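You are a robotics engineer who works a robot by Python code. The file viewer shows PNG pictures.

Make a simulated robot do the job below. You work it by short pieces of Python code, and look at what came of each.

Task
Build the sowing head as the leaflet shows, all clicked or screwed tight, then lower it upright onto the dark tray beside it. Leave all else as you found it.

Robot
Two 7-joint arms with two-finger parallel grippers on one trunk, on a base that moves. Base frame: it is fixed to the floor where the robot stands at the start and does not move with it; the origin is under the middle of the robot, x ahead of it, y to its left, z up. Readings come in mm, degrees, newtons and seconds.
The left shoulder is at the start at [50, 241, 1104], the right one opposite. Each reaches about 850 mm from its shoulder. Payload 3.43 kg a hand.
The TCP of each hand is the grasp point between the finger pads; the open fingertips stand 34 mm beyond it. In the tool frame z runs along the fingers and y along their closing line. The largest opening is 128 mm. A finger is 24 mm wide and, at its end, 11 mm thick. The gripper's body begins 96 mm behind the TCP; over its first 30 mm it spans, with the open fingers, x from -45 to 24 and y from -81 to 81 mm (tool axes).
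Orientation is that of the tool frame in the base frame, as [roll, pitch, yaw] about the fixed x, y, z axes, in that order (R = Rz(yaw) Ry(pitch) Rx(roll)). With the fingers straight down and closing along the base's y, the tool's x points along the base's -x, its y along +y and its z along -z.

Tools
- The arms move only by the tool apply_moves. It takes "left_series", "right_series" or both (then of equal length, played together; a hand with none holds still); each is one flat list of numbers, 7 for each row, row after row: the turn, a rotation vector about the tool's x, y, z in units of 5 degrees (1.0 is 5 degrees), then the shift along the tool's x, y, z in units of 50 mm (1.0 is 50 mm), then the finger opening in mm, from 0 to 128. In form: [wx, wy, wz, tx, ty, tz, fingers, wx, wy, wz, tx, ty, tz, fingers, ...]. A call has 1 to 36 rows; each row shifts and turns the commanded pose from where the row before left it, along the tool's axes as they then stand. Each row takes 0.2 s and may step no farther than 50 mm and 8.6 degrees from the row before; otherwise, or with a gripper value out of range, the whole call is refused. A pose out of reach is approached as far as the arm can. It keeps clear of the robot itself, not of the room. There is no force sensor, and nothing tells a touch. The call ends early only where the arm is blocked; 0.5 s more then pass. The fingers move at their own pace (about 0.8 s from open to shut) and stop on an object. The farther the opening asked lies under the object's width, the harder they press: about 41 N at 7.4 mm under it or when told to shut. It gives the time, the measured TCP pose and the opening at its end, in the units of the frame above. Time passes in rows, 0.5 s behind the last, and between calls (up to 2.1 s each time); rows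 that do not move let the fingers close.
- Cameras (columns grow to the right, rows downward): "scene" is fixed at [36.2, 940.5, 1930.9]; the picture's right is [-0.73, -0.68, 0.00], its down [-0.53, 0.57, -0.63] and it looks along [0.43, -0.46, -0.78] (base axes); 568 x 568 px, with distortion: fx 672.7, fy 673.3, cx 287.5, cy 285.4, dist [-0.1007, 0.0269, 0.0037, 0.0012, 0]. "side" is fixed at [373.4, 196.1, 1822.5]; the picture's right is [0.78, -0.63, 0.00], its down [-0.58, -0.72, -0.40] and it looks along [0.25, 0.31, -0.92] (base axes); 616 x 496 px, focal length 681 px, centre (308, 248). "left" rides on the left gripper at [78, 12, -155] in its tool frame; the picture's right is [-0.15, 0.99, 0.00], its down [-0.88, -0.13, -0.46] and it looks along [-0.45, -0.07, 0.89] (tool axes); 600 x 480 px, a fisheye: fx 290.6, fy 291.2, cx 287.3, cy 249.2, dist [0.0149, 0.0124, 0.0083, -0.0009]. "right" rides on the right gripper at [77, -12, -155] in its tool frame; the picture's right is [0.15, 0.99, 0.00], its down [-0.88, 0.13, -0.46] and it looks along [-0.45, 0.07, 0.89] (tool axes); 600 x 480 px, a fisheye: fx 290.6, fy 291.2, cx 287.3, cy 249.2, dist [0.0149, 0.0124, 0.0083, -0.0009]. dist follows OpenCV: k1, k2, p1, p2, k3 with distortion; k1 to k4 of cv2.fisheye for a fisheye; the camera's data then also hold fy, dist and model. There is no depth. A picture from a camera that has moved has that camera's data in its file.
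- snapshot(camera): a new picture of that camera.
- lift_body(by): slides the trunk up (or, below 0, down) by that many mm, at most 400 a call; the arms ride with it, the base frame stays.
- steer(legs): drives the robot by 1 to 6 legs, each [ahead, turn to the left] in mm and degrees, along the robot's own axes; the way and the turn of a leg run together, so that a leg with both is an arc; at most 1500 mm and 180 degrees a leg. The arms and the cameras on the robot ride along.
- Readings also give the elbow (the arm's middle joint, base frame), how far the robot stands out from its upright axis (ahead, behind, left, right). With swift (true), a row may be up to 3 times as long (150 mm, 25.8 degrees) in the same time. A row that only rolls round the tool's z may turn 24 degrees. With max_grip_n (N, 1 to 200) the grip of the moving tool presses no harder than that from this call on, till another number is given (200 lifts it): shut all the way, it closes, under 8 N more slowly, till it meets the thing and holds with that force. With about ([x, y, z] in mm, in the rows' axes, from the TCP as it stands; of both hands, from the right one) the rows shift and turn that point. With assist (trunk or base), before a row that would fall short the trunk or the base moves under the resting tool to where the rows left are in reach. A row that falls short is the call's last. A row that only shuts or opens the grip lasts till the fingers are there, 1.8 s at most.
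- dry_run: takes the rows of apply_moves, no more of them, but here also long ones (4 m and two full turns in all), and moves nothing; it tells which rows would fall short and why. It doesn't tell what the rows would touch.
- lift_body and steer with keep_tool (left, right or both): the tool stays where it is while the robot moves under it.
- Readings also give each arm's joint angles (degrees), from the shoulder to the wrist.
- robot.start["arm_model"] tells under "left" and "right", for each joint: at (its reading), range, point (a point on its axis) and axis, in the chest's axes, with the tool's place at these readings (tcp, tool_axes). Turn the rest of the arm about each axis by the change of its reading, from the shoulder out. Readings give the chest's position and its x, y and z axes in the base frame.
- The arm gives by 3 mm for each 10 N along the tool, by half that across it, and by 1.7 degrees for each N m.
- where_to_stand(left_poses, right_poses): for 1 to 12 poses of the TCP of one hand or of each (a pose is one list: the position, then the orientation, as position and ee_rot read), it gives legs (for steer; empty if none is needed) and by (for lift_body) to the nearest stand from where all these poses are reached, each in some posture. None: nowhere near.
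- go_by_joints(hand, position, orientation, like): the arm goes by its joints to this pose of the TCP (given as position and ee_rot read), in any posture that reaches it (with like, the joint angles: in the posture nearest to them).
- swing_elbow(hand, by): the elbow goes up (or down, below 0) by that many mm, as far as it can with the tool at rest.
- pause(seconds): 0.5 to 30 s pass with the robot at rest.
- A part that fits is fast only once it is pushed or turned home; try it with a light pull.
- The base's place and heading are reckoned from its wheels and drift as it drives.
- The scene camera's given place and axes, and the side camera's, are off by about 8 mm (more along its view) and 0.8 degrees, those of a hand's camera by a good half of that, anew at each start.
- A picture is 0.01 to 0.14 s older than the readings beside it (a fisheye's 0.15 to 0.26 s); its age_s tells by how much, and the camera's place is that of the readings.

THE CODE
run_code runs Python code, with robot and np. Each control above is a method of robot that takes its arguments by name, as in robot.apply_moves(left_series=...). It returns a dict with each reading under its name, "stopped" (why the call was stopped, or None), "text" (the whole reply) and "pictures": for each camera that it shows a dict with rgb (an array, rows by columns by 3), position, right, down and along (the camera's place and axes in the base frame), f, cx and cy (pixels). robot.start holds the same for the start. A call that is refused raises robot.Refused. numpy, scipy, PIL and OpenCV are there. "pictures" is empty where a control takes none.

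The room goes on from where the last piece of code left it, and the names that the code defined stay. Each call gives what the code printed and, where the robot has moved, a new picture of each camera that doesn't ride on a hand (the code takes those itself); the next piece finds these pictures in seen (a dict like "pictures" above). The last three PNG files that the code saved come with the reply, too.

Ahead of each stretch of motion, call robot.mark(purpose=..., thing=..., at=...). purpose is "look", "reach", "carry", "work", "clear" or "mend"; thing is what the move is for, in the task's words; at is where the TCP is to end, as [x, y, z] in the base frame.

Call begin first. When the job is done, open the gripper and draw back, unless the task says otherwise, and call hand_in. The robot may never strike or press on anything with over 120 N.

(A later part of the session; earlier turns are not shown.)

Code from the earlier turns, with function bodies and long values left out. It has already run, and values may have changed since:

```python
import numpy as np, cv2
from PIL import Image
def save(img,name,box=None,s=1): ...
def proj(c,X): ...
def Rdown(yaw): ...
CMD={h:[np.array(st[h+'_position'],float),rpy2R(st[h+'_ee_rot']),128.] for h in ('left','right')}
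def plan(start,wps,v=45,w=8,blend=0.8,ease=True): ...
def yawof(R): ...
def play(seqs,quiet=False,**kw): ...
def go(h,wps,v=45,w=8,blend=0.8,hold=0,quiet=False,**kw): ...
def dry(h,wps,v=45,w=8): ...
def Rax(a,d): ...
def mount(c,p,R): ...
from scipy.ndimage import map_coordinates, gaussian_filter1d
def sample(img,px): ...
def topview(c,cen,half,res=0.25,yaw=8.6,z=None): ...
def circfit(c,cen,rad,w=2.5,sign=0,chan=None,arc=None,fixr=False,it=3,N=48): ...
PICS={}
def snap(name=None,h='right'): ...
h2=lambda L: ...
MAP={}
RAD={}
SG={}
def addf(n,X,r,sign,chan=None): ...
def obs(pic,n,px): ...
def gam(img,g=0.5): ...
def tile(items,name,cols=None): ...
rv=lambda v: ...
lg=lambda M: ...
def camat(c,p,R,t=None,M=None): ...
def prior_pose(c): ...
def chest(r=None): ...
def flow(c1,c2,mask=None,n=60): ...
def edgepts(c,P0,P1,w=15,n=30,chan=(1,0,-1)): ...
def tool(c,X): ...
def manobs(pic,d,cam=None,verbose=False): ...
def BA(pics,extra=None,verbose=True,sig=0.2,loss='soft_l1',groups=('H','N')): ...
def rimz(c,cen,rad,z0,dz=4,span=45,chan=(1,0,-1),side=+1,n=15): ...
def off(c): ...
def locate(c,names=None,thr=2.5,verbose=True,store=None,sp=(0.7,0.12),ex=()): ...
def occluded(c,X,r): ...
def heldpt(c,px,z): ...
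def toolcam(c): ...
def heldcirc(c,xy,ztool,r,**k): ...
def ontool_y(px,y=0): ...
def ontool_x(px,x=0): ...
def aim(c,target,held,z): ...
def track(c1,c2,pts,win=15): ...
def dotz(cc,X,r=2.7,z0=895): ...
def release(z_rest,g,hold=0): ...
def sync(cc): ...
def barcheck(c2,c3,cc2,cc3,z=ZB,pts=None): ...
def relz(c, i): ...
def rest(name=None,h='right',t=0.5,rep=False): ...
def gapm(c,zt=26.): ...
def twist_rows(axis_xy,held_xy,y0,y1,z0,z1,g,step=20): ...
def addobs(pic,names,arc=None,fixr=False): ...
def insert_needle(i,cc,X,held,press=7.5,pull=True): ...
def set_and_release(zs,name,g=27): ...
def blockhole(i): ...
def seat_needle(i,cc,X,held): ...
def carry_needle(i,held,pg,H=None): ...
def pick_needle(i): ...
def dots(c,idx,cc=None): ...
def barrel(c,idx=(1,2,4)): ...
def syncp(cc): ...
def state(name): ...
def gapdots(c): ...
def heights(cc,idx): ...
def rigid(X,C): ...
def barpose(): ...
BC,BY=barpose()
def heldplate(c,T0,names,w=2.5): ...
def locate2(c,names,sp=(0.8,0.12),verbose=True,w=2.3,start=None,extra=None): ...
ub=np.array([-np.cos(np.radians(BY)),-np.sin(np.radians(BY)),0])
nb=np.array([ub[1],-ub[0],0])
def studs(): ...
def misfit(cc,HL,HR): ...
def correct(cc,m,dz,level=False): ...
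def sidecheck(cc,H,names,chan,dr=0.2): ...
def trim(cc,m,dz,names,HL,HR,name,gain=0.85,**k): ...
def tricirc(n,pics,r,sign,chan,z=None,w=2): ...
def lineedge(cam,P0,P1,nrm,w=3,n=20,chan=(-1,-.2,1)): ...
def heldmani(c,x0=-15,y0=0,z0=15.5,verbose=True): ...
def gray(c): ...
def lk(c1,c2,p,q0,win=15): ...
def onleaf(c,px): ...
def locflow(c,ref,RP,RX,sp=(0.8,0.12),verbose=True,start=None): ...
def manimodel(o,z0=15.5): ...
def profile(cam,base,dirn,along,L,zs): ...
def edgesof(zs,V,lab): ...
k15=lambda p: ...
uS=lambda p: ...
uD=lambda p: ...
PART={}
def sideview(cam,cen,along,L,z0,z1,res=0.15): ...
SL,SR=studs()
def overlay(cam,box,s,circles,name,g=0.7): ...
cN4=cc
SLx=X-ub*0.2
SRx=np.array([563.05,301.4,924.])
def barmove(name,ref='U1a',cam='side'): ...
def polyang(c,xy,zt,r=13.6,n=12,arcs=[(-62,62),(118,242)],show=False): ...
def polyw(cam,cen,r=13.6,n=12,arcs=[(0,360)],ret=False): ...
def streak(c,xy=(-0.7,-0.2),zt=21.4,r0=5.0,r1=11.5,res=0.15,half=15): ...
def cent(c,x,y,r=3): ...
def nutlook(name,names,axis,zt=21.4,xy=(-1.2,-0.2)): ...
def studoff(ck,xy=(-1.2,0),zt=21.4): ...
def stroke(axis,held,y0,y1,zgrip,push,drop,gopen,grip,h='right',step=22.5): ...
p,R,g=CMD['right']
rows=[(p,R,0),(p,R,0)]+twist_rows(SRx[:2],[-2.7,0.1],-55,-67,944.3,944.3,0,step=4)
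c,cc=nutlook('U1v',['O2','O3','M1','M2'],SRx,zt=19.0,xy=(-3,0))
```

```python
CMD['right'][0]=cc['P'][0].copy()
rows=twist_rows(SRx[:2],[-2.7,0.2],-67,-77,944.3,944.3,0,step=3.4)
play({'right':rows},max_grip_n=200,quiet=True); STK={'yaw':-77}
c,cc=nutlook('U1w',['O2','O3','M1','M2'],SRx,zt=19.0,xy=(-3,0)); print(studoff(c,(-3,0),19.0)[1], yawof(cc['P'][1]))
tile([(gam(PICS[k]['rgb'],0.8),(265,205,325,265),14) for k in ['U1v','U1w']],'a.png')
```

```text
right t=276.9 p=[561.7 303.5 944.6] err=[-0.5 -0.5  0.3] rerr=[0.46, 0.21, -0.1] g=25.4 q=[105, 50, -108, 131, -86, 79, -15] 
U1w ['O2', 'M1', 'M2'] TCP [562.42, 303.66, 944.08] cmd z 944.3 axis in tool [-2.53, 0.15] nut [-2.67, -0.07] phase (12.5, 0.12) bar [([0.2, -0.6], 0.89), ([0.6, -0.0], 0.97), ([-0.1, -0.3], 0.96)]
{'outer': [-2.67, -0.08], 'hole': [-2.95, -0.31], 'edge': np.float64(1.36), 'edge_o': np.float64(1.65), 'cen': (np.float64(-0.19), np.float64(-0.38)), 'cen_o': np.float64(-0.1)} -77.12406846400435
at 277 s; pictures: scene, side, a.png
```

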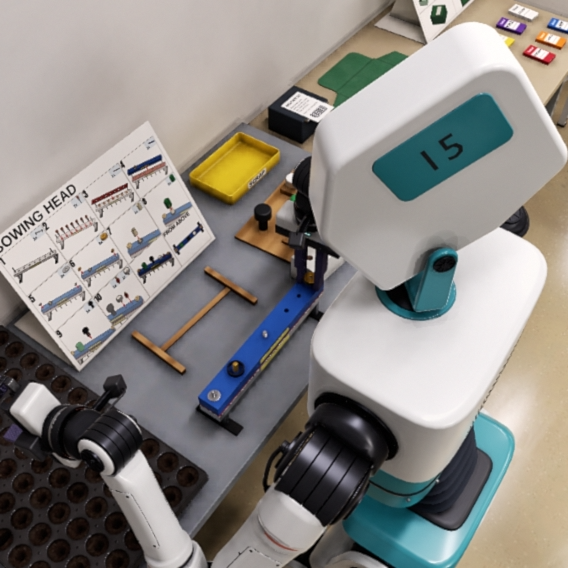

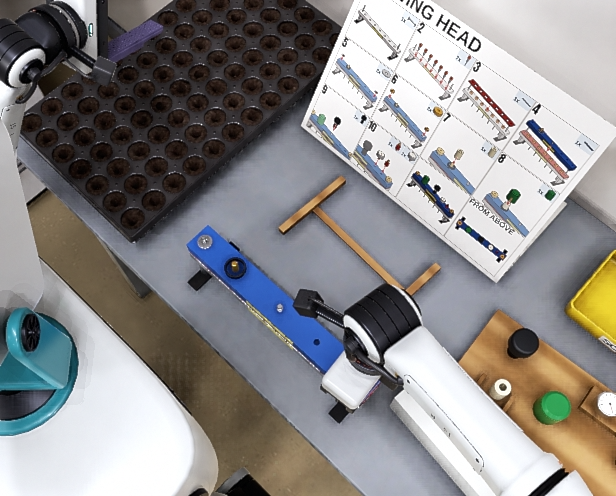

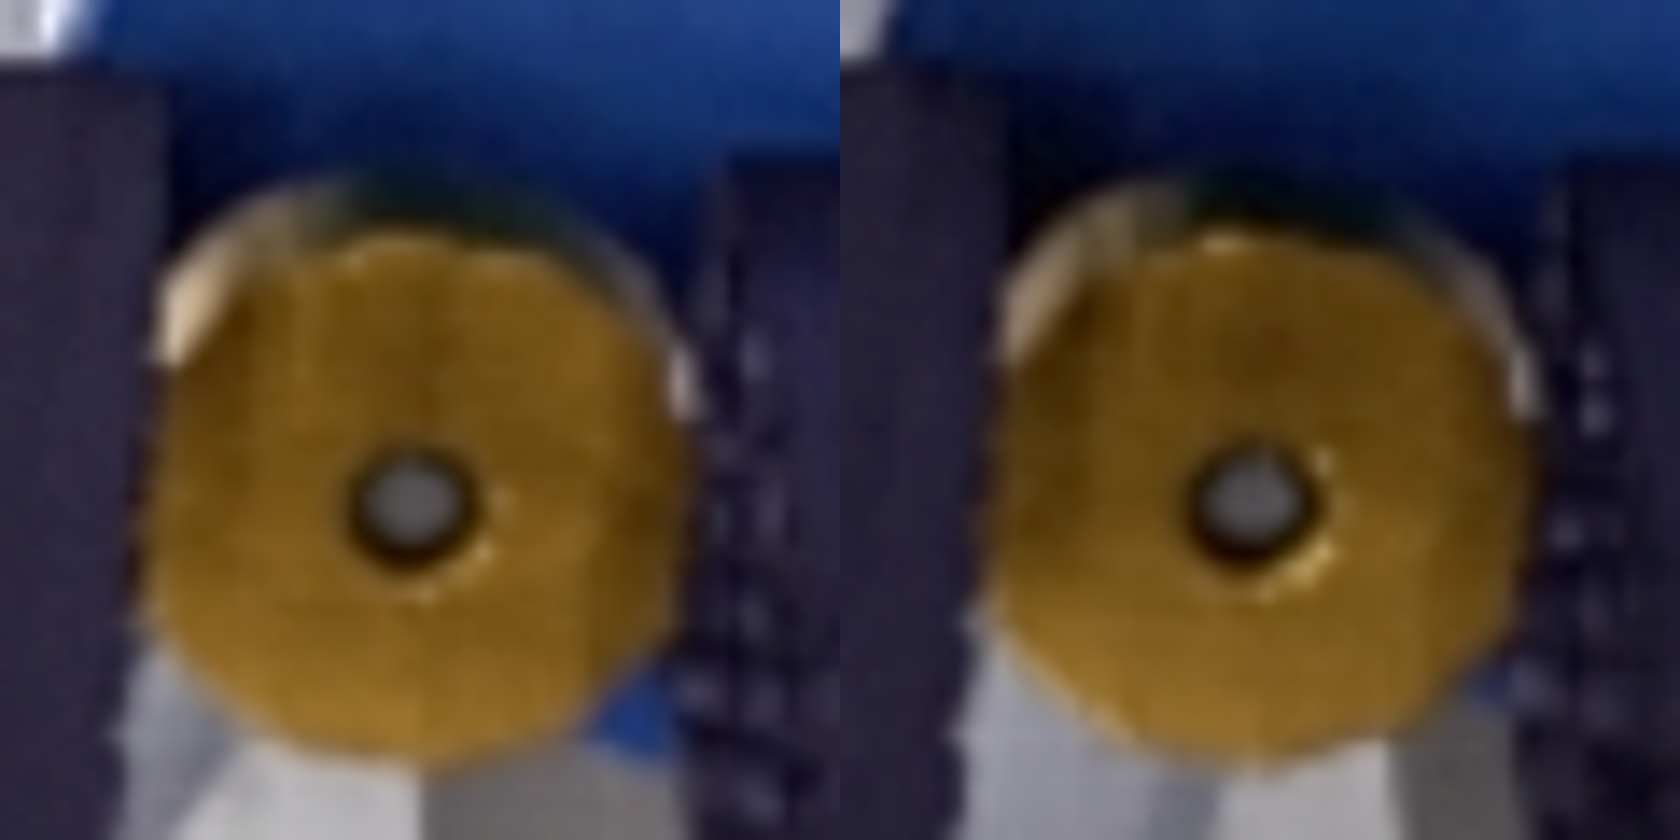

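```python
CMD['right'][0]=cc['P'][0].copy()
robot.mark(purpose='work',thing='brass nut 1: screw down',at=[563,301,946])
stroke(SRx[:2],[-0.3,-0.1],58,-250,947.8,0.3,0.8,35,16)
c,cc=nutlook('U1x',['O1','O2','O3','M1'],SRx,zt=21.0,xy=(-0.5,0)); print(studoff(c,(-0.5,0),21.0)[1])
tile([(gam(PICS[k]['rgb'],1.0),(265,205,325,265),14) for k in ['U1t','U1x']],'a.png')
```

```text
right t=283.8 p=[563.2 298.9 944.9] err=[ 0.1 -2.2 -1.8] rerr=[-0.35, 0.09, -0.7] g=25.4 q=[109, 49, -112, 131, -85, 77, 158] 
U1x ['O1', 'O2', 'O3'] TCP [563.87, 299.41, 944.97] cmd z 946.7 axis in tool [-2.25, 0.04] nut [-1.82, 0.27] phase (6.0, 0.2) bar [([0.0, -1.9], 0.9), ([0.7, -0.6], 0.97), ([0.5, -0.8], 0.94)]
{'outer': [-1.83, 0.27], 'hole': [-1.68, 0.12], 'edge': np.float64(1.85), 'edge_o': np.float64(1.7), 'cen': (np.float64(0.23), np.float64(-0.36)), 'cen_o': np.float64(-0.51)}
at 284 s; pictures: scene, side, a.png
```

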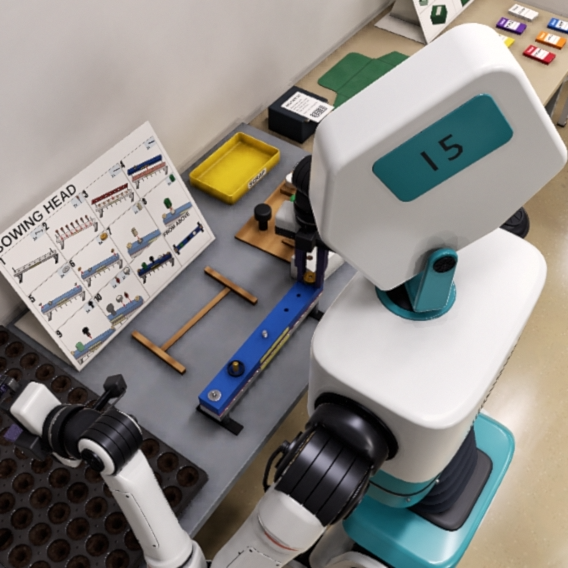

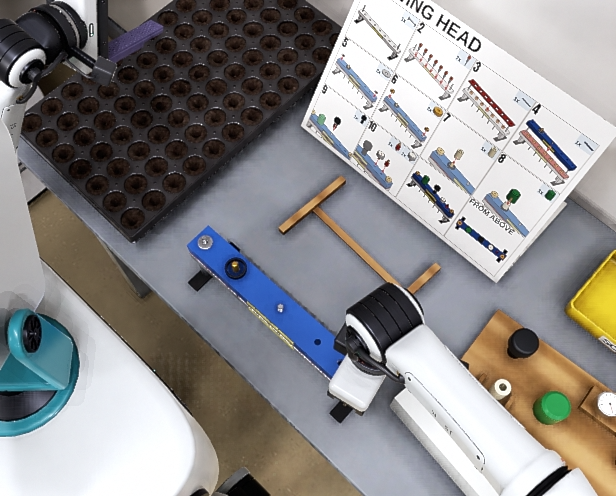

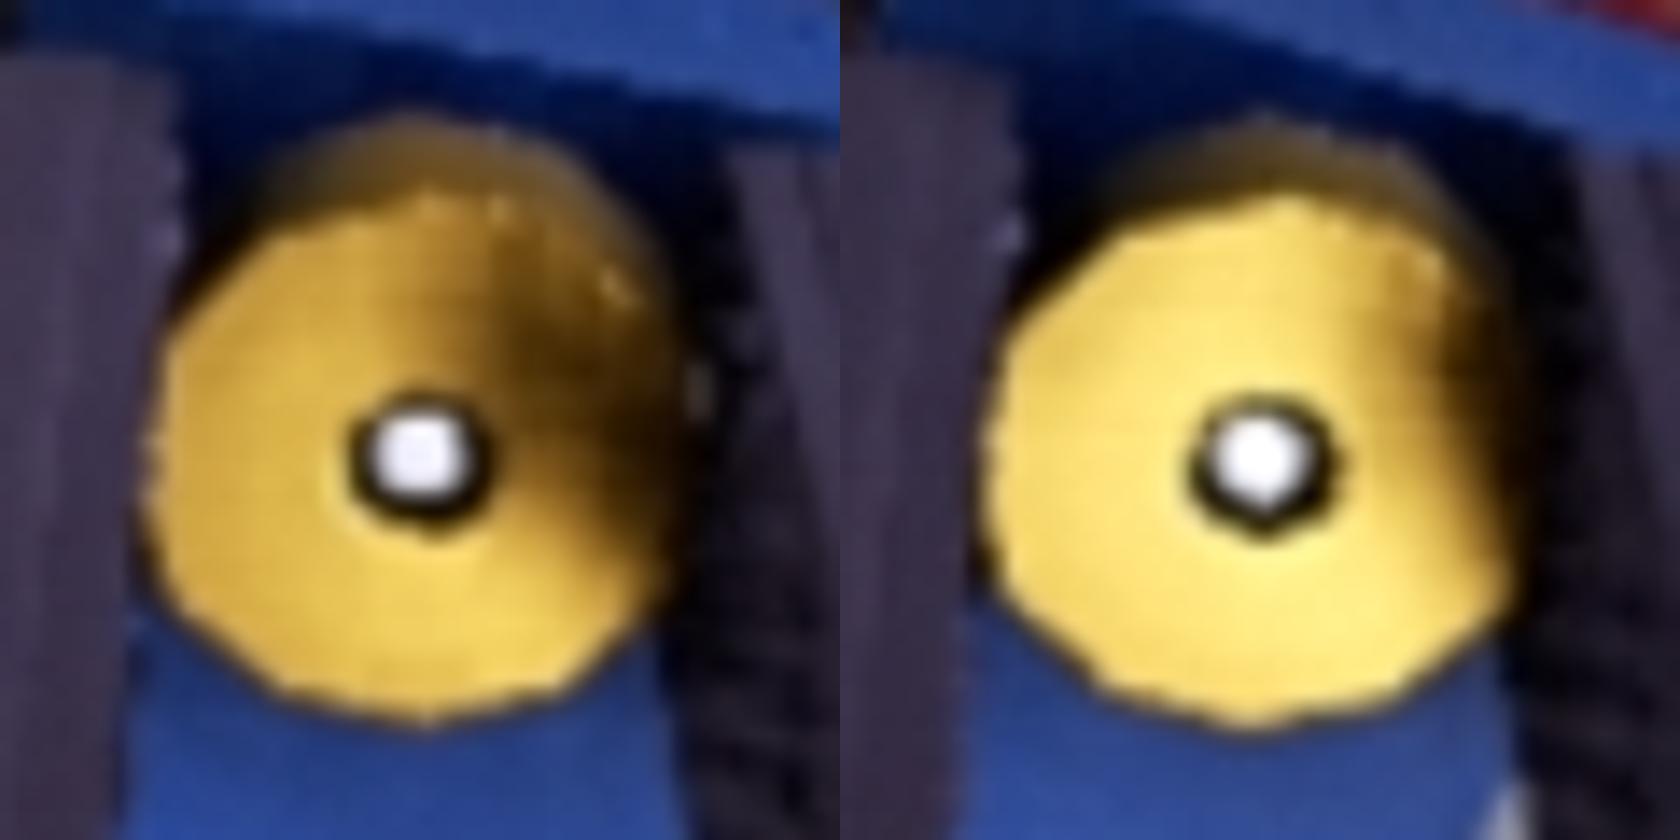

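```python
CMD['right'][0]=cc['P'][0].copy()
AX=cc['P'][0]+cc['P'][1]@np.array([-1.95,0.15,20.0]); print('axis',AX); AX=np.r_[AX[:2],924]
robot.mark(purpose='work',thing='brass nut 1: tighten',at=[563,301,946])
stroke(AX[:2],[-0.3,-0.1],-162,-179,947.0,0.3,0.0,35,200,step=4.3)
c,cc=nutlook('U1y',['O1','O2','O3'],AX,zt=20.5,xy=(-0.5,0)); print(studoff(c,(-0.5,0),20.5)[1], yawof(cc['P'][1]))
tile([(gam(PICS[k]['rgb'],1.0),(265,205,325,265),14) for k in ['U1x','U1y']],'a.png')
```

```text
axis [563.  301.1 925. ]
right t=288.2 p=[564.5 301.  947.8] err=[1.2 0.  1.1] rerr=[-0.2, -0.1, 0.7] g=26.4 q=[107, 50, -109, 131, -86, 79, 86] 
U1y ['O1', 'O2', 'O3'] TCP [565.04, 300.61, 947.55] cmd z 946.7 axis in tool [-2.0, -0.6] nut [-0.78, -0.5] phase (-7.6, 0.18) bar [([-0.1, -1.8], 0.89), ([0.8, -0.6], 0.97), ([0.4, -0.9], 0.94)]
{'outer': [-0.78, -0.5], 'hole': [-0.64, -0.25], 'edge': np.float64(1.71), 'edge_o': np.float64(1.57), 'cen': (np.float64(0.17), np.float64(-0.5)), 'cen_o': np.float64(-0.64)} -178.28679860233296
at 288 s; pictures: scene, side, a.png
```

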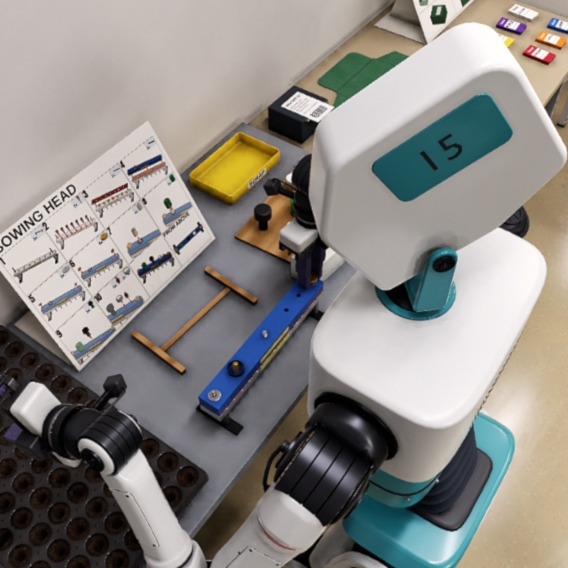

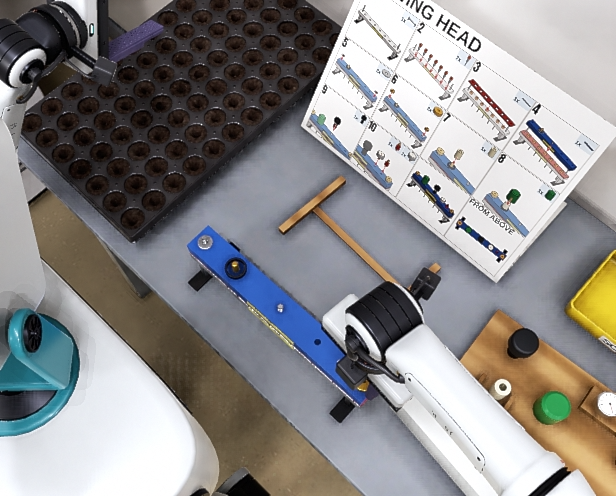

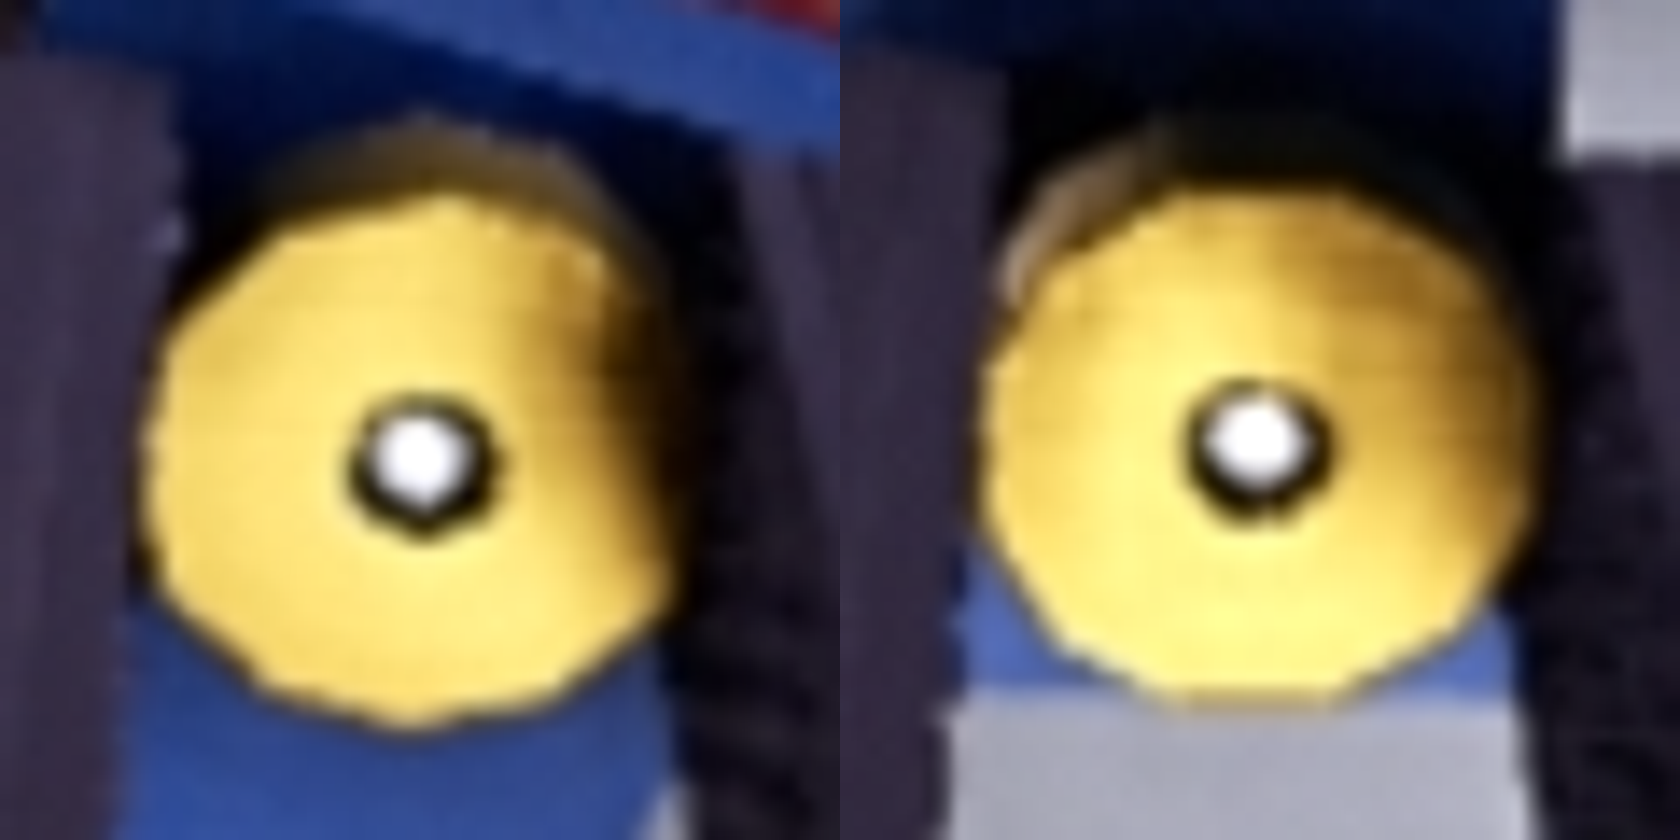

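```python
ck=PICS['U1b']; ck=locate2(ck,['U2','O3','O4'],verbose=False); print('U2 phase',polyw(ck,PART['U2'])[12])
CMD['right'][0]=cc['P'][0].copy()
p,R,g=CMD['right']
robot.mark(purpose='clear',thing='brass nut 1',at=(p+[0,0,30]).round(1).tolist())
play({'right':[(p,R,37)]},quiet=True)
U2=PART['U2']; RU=Rdown(-155)
wps=[(p+[0,0,28],None,37,25),((660,170,972),None,37),((U2[0]-8,U2[1]+10,935),RU,37),((U2[0],U2[1],908),RU,37,25)]
print(dry('right',wps,v=48))
robot.mark(purpose='reach',thing='brass nut 2',at=[U2[0],U2[1],863])
go('right',wps,v=48)
c=rest('U2a',rep=True)
cc=locate2(c,['U2','O3','O4','O5','O6','O7']); print(cc['P'][0], tool(cc,U2))
save(c['rgb'],'a.png',None,2)
```

```text
U2 phase (-5.8, 0.21)
every row is in reach
right t=291.6 p=[788.   -3.7 906. ] err=[-1.2  0.6 -2. ] rerr=[0.18, 0.08, -0.0] g=36.5 q=[98, 61, -111, 64, -80, 79, -15] 
right t=292.1 p=[787.9  -3.5 906. ] err=[-1.3  0.8 -2. ] rerr=[0.13, -0.05, 0.0] g=36.5 q=[98, 61, -111, 65, -80, 79, -15] 
loc2 d [-0.03, 0.61, 0.66, 0.06, 0.05, 0.03] {'U2': [-0.0, -0.0], 'O3': [-0.1, -0.0], 'O4': [0.0, 0.1]} rejected ['O5', 'O6', 'O7'] extra rms 
[788.   -2.3 906.3] [ 0.1  2.5 64.8]
at 292 s; pictures: scene, side, a.png
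```

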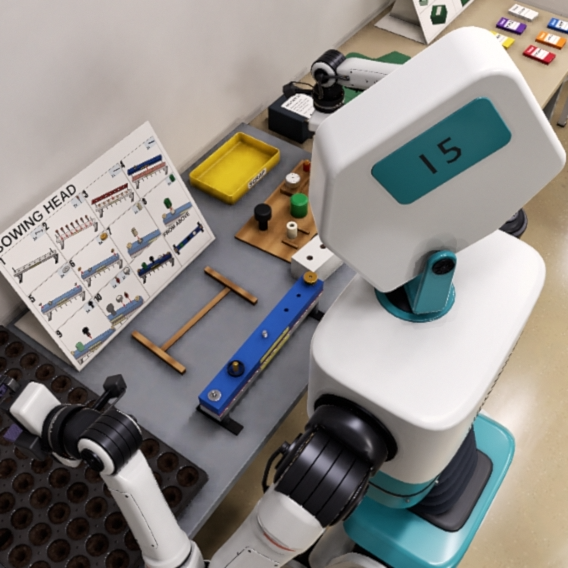

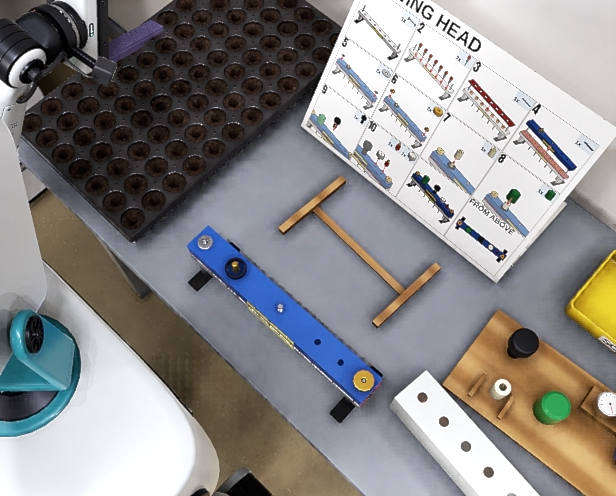

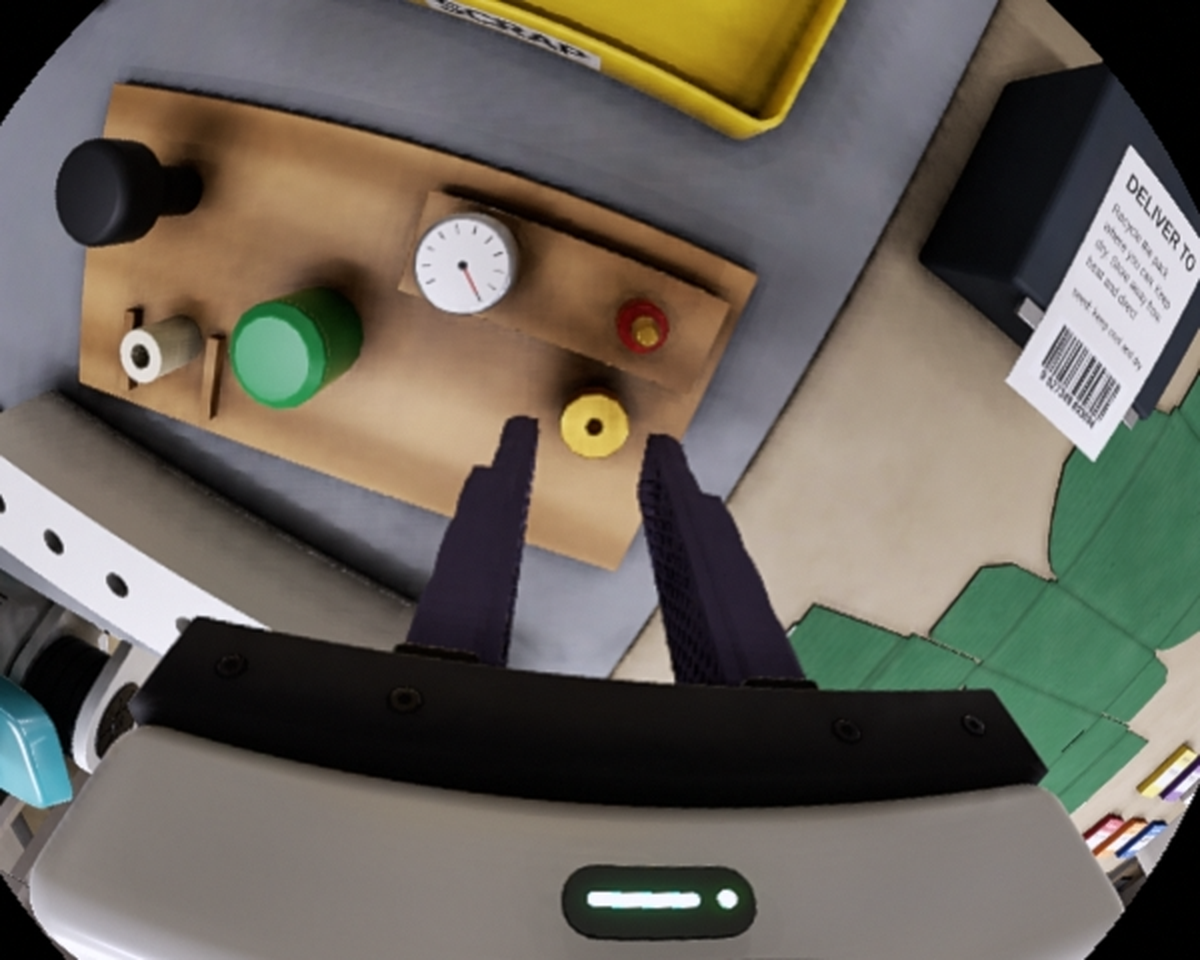

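```python
Xn,rr,e=circfit(cc,U2,13.4,w=2.5,sign=0); print('outer',Xn,rr,e, polyw(cc,Xn)[12])
syncp(cc)
t=np.array([Xn[0],Xn[1],863.7])
go('right',[(t+[0,0,14],None,37,25),(t,None,36,8)])
c=rest('U2b',rep=True)
cc=locate2(c,['U2','O3','O4','O5']); print(cc['P'][0], tool(cc,Xn))
zt=cc['P'][0][2]-841.6
print(heldcirc(c,(0,0),zt,3.2,w=2,sign=0), heldcirc(c,(0,0),zt,13.5,w=2.5,sign=0,arc=[(-60,60),(120,240)]))
save(c['rgb'],'a.png',(200,130,400,330),5)
```

```text
outer [789.4  -4.3 841.5] 13.202437590234945 0.1958099305338976 (-6.1, 0.13)
right t=293.2 p=[789.3  -5.7 864. ] err=[-0.1 -1.4  0.3] rerr=[0.13, -0.05, 0.0] g=36.5 q=[94, 59, -114, 62, -78, 73, -16] 
right t=293.7 p=[789.4  -4.8 865.1] err=[-0.  -0.5  1.4] rerr=[0.13, -0.05, 0.0] g=36.5 q=[94, 59, -114, 62, -78, 73, -16] 
loc2 d [0.38, 0.13, 0.67, 0.04, 0.03, -0.01] {'U2': [0.0, -0.0], 'O3': [-0.0, 0.1], 'O4': [-0.0, -0.1]} rejected ['O5'] extra rms 
[790.1  -4.8 864.9] [-0.4 -0.7 23.4]
(array([-0.6, -0.8, 23.3]), np.float64(3.48647042368721), 0.09934509996501051) (array([-0.3, -0.7, 23.3]), np.float64(13.129872752283474), 0.13659386383081262)
at 294 s; pictures: scene, side, a.png
```

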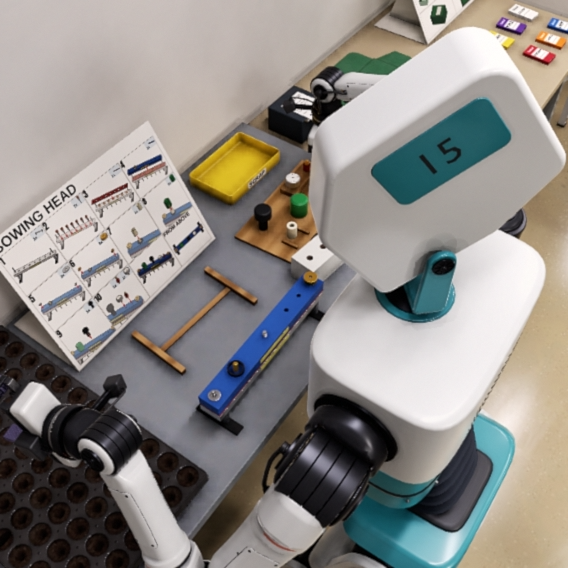

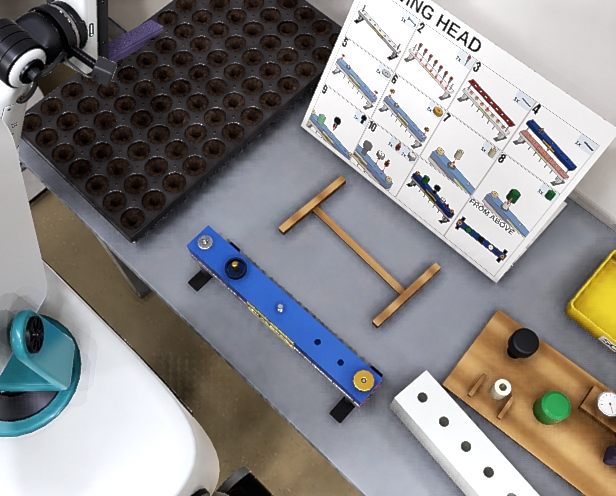

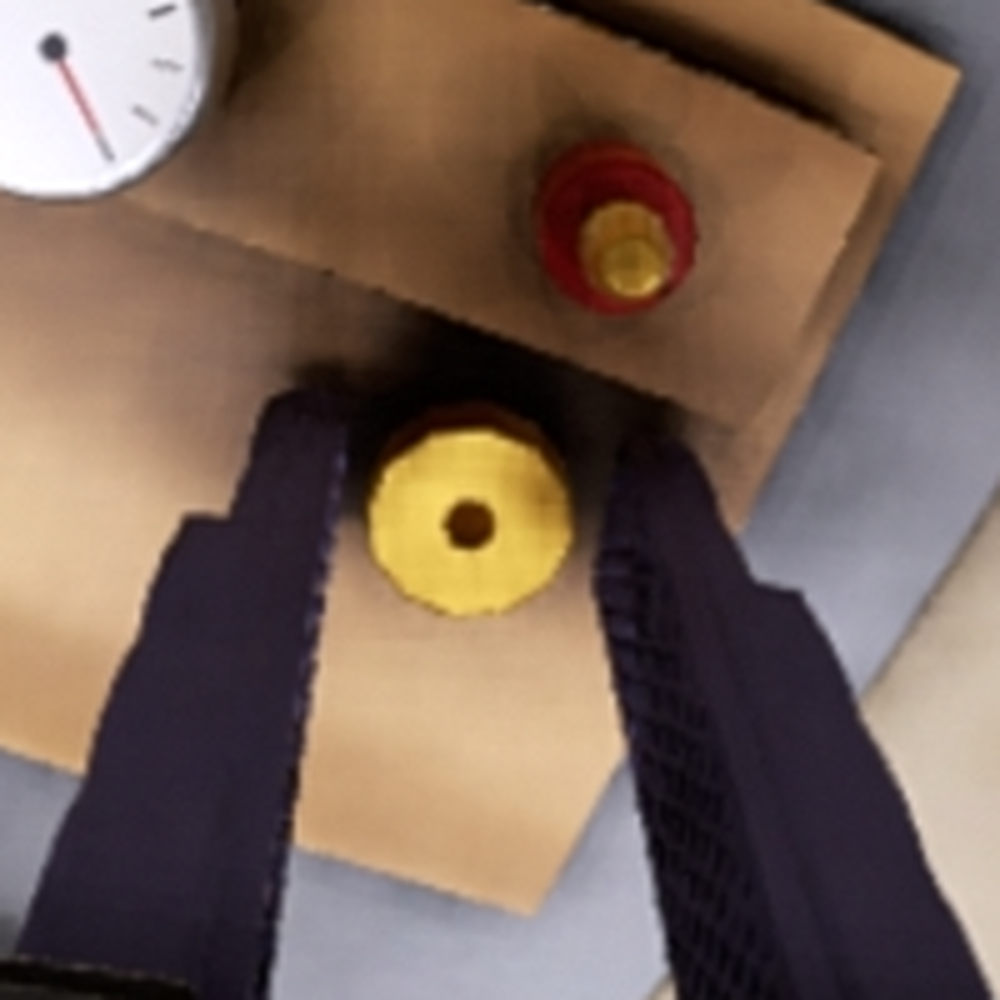

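```python
syncp(cc)
p=CMD['right'][0].copy()
play({'right':[(p,CMD['right'][1],0)]},max_grip_n=200,quiet=True)
c=rest('U2c',rep=True)
cc=locate2(c,['O3','O4']); print(cc['P'][0])
ZT2=cc['P'][0][2]-841.6
print(heldcirc(c,(-0.5,0),ZT2,3.2,w=2,sign=0), heldcirc(c,(-0.5,0),ZT2,13.4,w=2.5,sign=0,arc=[(-50,50),(130,230)]),polyang(c,(-.5,0),ZT2))
print(SLx,SL)
Y0=86
SLn=np.array(SLx)+[0.4,-0.9,0]
hov=SLn+33*(Rdown(Y0)@[1,0,0]); hov[2]=967
wps=[(p+[0,0,25],None,0,20),(p+[-12,20,85],Rdown(-145),0),((690,200,985),Rdown(-60),0),((570,460,995),Rdown(40),0),(hov+[2,-6,20],Rdown(Y0-8),0),(hov,Rdown(Y0),0,15)]
print(hov,len(plan(CMD['right'],wps,45,8.4))); print(dry('right',wps,v=45,w=8.4))
```

```text
right t=295.0 p=[789.4  -4.7 865.1] err=[-0.7  0.1  0.2] rerr=[0.13, -0.05, 0.0] g=25.0 q=[94, 59, -114, 62, -78, 73, -16] 
loc2 d [0.31, 0.17, -0.06, 0.01, -0.0, -0.03] {'O3': [-0.1, -0.0], 'O4': [0.1, -0.0]} rejected [] extra rms 
[790.   -4.8 864.2]
(array([-0.6, -0.2, 22.6]), np.float64(3.5084729849940124), 0.08430339755174798) (array([-0.5, -0.2, 22.6]), np.float64(13.160987258663987), 0.1344519560445967) (-8.8, 0.2)
[517.4 603.4 924. ] [517.8 602.1 924. ]
[515.5 569.5 967. ] 32
every row is in reach
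at 295 s; pictures: scene, side
```

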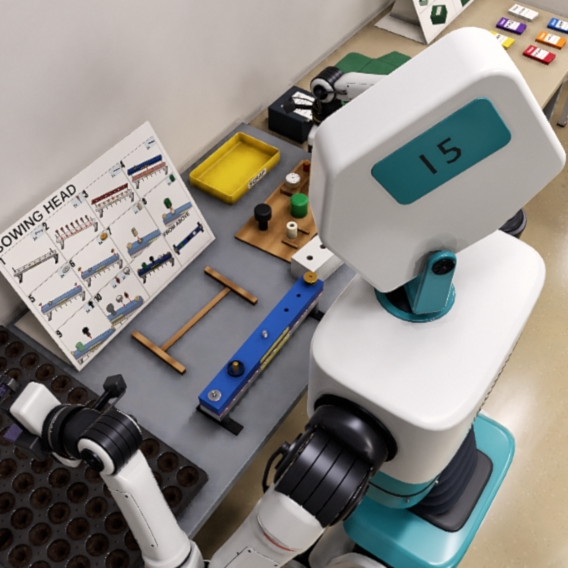

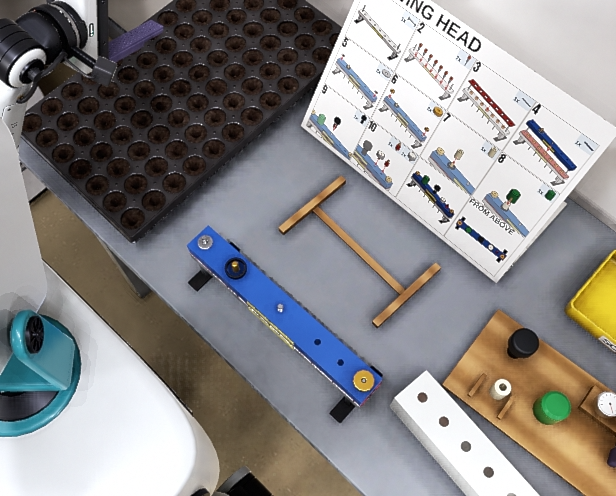

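```python
robot.mark(purpose='carry',thing='brass nut 2 to the left stud',at=hov.round(1).tolist())
go('right',wps,v=45,w=8.4)
c=rest('U2d',rep=True)
cc=camat(c,*prior_pose(c)); print(cc['P'][0], tool(cc,SLn))
print(heldcirc(c,(-0.5,0),23,3.2,w=2,sign=0))
overlay(cc,(0,0,600,480),2,[(SLn,3,(255,0,0)),(np.r_[SLn[:2],912],11,(0,255,0))],'a.png',g=1)
```

```text
right t=301.8 p=[515.4 570.2 965.8] err=[-0.1  0.7 -1.2] rerr=[0.01, 0.1, 0.1] g=25.0 q=[99, -3, -94, 98, -82, 84, -158] 
right t=302.3 p=[515.6 569.9 966. ] err=[ 0.1  0.4 -1. ] rerr=[0.01, 0.1, 0.1] g=25.0 q=[99, -3, -94, 98, -82, 84, -158] 
[515.1 570.1 965.8] [-32.4  -0.6  41.8]
(array([-0.5, -0.1, 23. ]), np.float64(3.334672358779572), 0.11185883066501212)
at 302 s; pictures: scene, side, a.png
```

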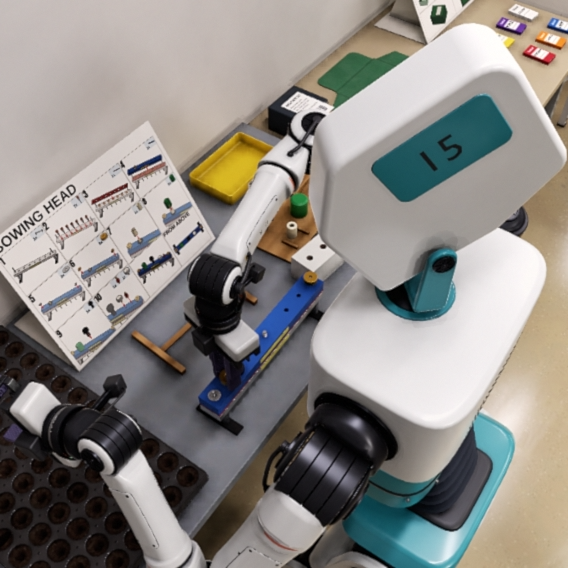

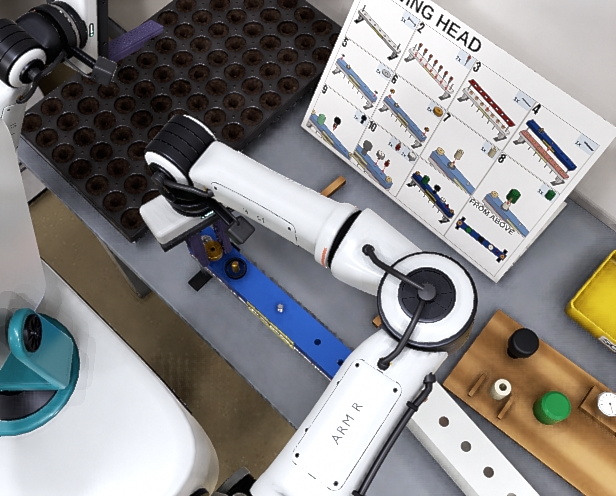

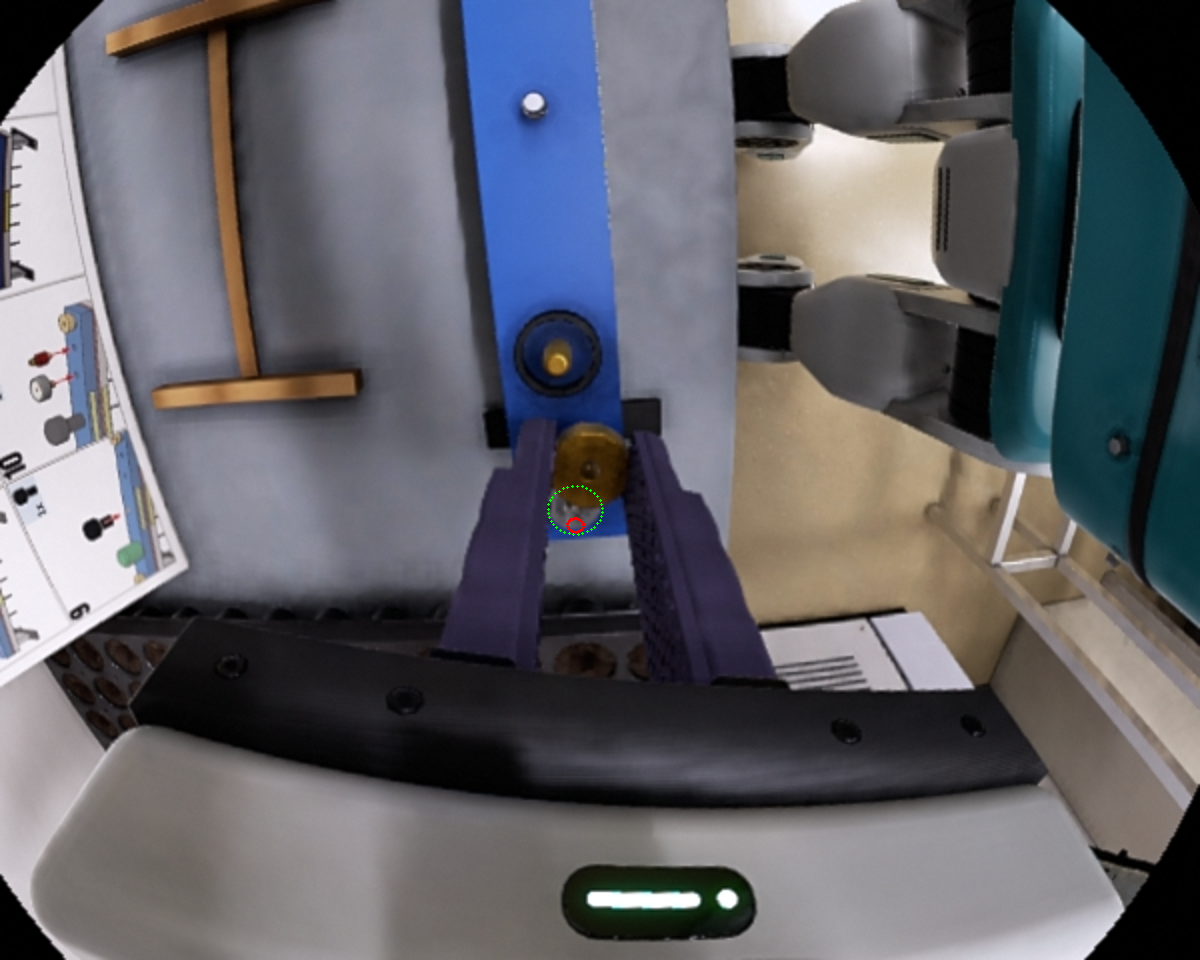

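```python
print(MAP['SP'],MAP['CS'],RAD.get('SP'),RAD.get('CS'),SG.get('SP'),SG.get('CS'))
u3=np.array([ub[0],ub[1],0]); n3=np.array([nb[0],nb[1],0]); B3=np.array([BC[0],BC[1],0.])
W_,r_,e_=circfit(cc,np.r_[SLn[:2],911.8],11,w=2.5,sign=-1,chan=[1,.3,-.6],arc=[(25,155)],fixr=True); print('washer',W_,r_,e_)
RG,rg,e_=circfit(cc,B3+88*u3+[0,0,915],16,w=3,sign=1,chan=[0,.3,1]); print('ring',RG,rg,e_)
SPt,rs,e_=circfit(cc,B3+88*u3+[0,0,930],3.7,w=2.5,sign=-1,chan=[1,.3,-.6],arc=[(-10,190)]); print('spigot',SPt,rs,e_)
CSt,rc,e_=circfit(cc,B3+[0,0,920],3.2,w=2.5,sign=-1,chan=[1,.3,-.3]); print('centre',CSt,rc,e_)
print('rel',[(round((X-B3)@u3,2),round((X-B3)@n3,2)) for X in (W_,RG,SPt,CSt)])
im1=overlay(cc,(255,150,325,280),7,[(W_,11,(0,255,0)),(np.r_[W_[:2],924.4],3,(255,0,0)),(RG,rg,(255,255,0)),(SPt,rs,(255,0,0))],None,g=0.7)
im2=overlay(cc,(245,25,290,80),14,[(CSt,rc,(255,0,0)),(np.r_[CSt[:2],910],3,(0,255,0))],None,g=0.8)
o=Image.new('RGB',(im1.width+im2.width,im1.height)); o.paste(im1,(0,0)); o.paste(im2,(im1.width,0)); o.save('a.png')
save(gam(c['rgb'],0.8),'b.png',(268,238,308,278),20)
```

```text
[747.5 567.5 877.6] [753.6 479.6 866.4] 4.0 3.2 (-1, [0.6, 0.6, -0.2]) (1, None)
washer [518.6 600.2 911.8] 11 0.06970153265311829
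ring [528.5 538.7 915. ] 16.188861242070892 0.1833158880948389
spigot [528.3 538.4 930. ] 3.5201341819216636 0.043211326912248715
centre [541.7 451.5 920. ] 3.0779977837961194 0.09892210542877788
rel [(np.float64(149.99), np.float64(0.45)), (np.float64(87.7), np.float64(1.19)), (np.float64(87.49), np.float64(0.97)), (np.float64(-0.5), np.float64(1.38))]
at 302 s; pictures: a.png, b.png
```

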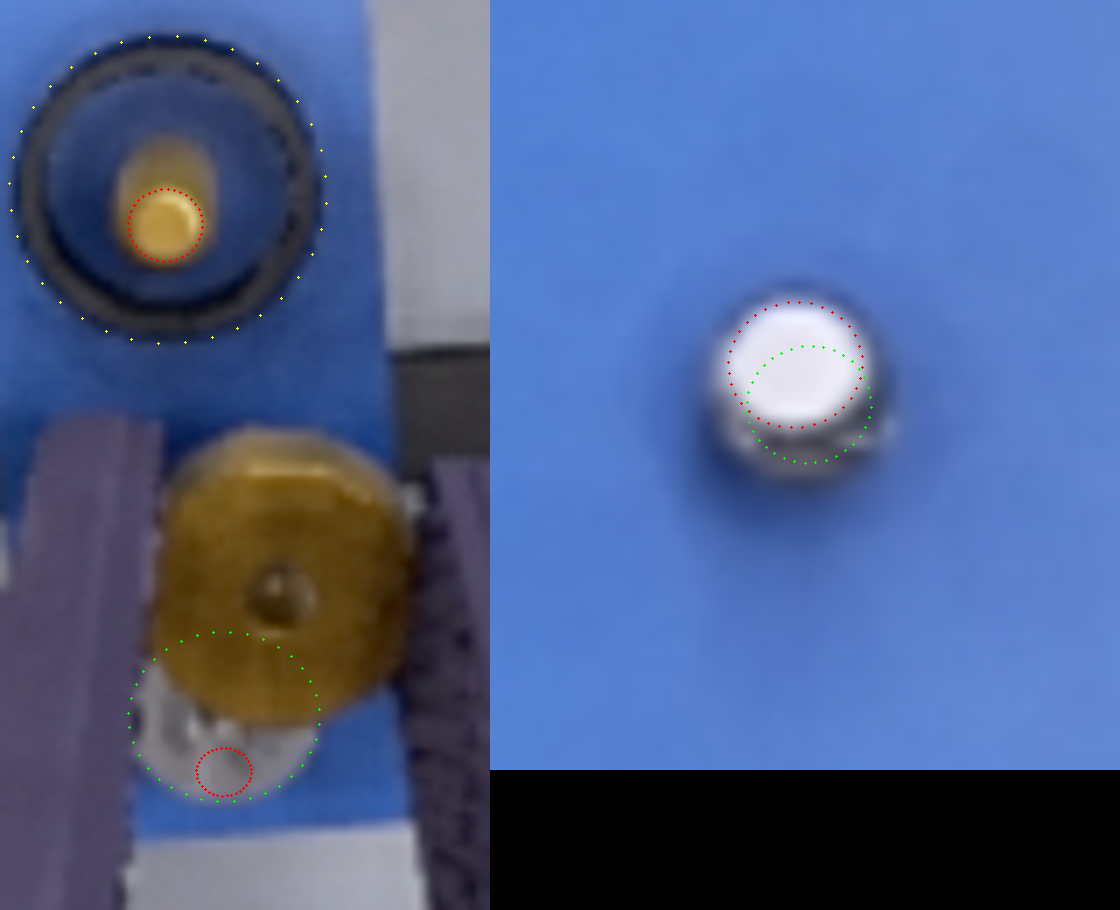

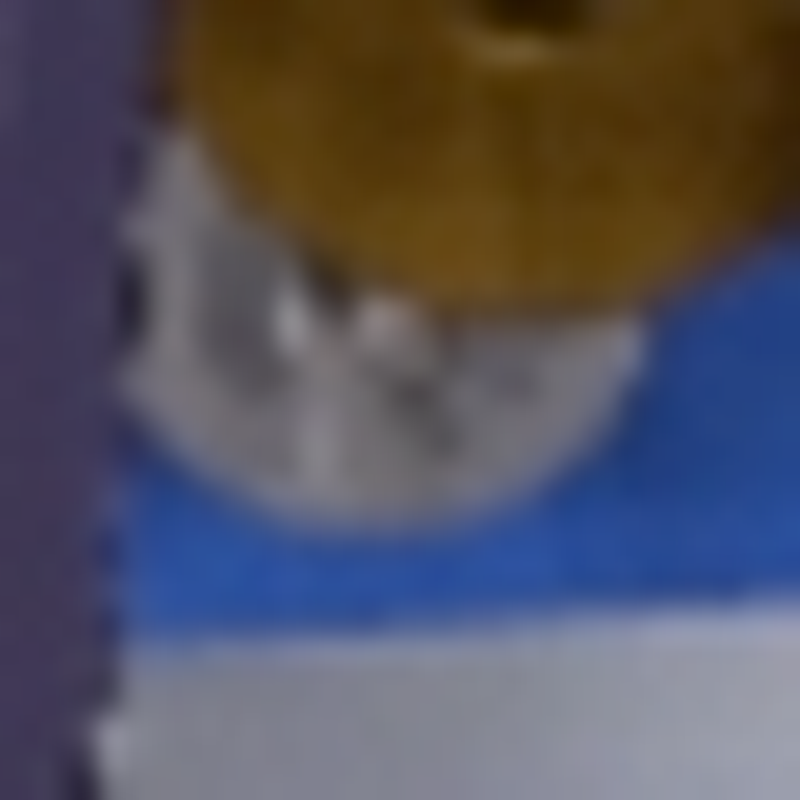

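```python
def edgeline(cam,cen,along,across,L,w=3,sign=-1,chan=[-1,0,1]):
    """offset (along 'across') of an edge near cen, averaged over +-L along 'along'"""
    a=np.linspace(-L,L,15); s=np.linspace(-w,w,61)
    X=np.array(cen)+a[:,None,None]*np.array(along)+s[None,:,None]*np.array(across)
    V=sample(cam['rgb'],proj(cam,X.reshape(-1,3))).reshape(15,61,3)@np.array(chan,float)
    G=np.clip(sign*gaussian_filter1d(V,2.0,axis=1,order=1,mode='nearest'),0,None); W=np.clip(G-0.6*G.max(1,keepdims=True),0,None)
    return float(np.median((W*s).sum(1)/np.maximum(W.sum(1),1e-9)))
Z=np.array([0,0,910.])
def manif(cam,ends=(-8,8),sides=(100,120)):
    e=168+edgeline(cam,B3+Z+168*u3+np.mean(ends)*n3,n3,u3,np.ptp(ends)/2)
    sf=22+edgeline(cam,B3+Z+np.mean(sides)*u3+22*n3,u3,n3,np.ptp(sides)/2)
    sn=-22-edgeline(cam,B3+Z+np.mean(sides)*u3-22*n3,u3,-n3,np.ptp(sides)/2)
    return round(e,2),round(sf,2),round(sn,2),round((sf+sn)/2,2)
print('now',manif(cc,(-8,6),(102,116)))
print(cN4['P'][0],yawof(cN4['P'][1]),(SLx-B3)@u3,(SLx-B3)@n3)
print('N4',manif(cN4,(-15,15),(158,165)))
Image.fromarray(np.hstack([gam(topview(k,B3+Z+130*u3,(60,40),res=0.15,yaw=8.51),0.8) for k in (cN4,cc)])).save('a.png')
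S_,r_,e_=circfit(cN4,np.r_[SLx[:2],924.4],3.0,w=2,sign=-1,chan=[1,.3,-.6],arc=[(-170,10)],fixr=True); print('stud',(S_-B3)@u3,(S_-B3)@n3,e_)
for k in ['N5','N6']:
    print(k,PICS[k]['tcp'][0])
```

```text
now (166.77, 23.23, -20.71, 1.26)
[522.4 584.4 962.5] -81.6176552349798 153.31681417592551 -0.18914366323733348
N4 (169.29, 22.43, -21.62, 0.41)
stud 153.67388142702717 -0.21223053343680376 0.21337817203129616
N5 [517.4 602.6 961.3]
N6 [517.5 601.2 945.6]
at 302 s; pictures: a.png
```

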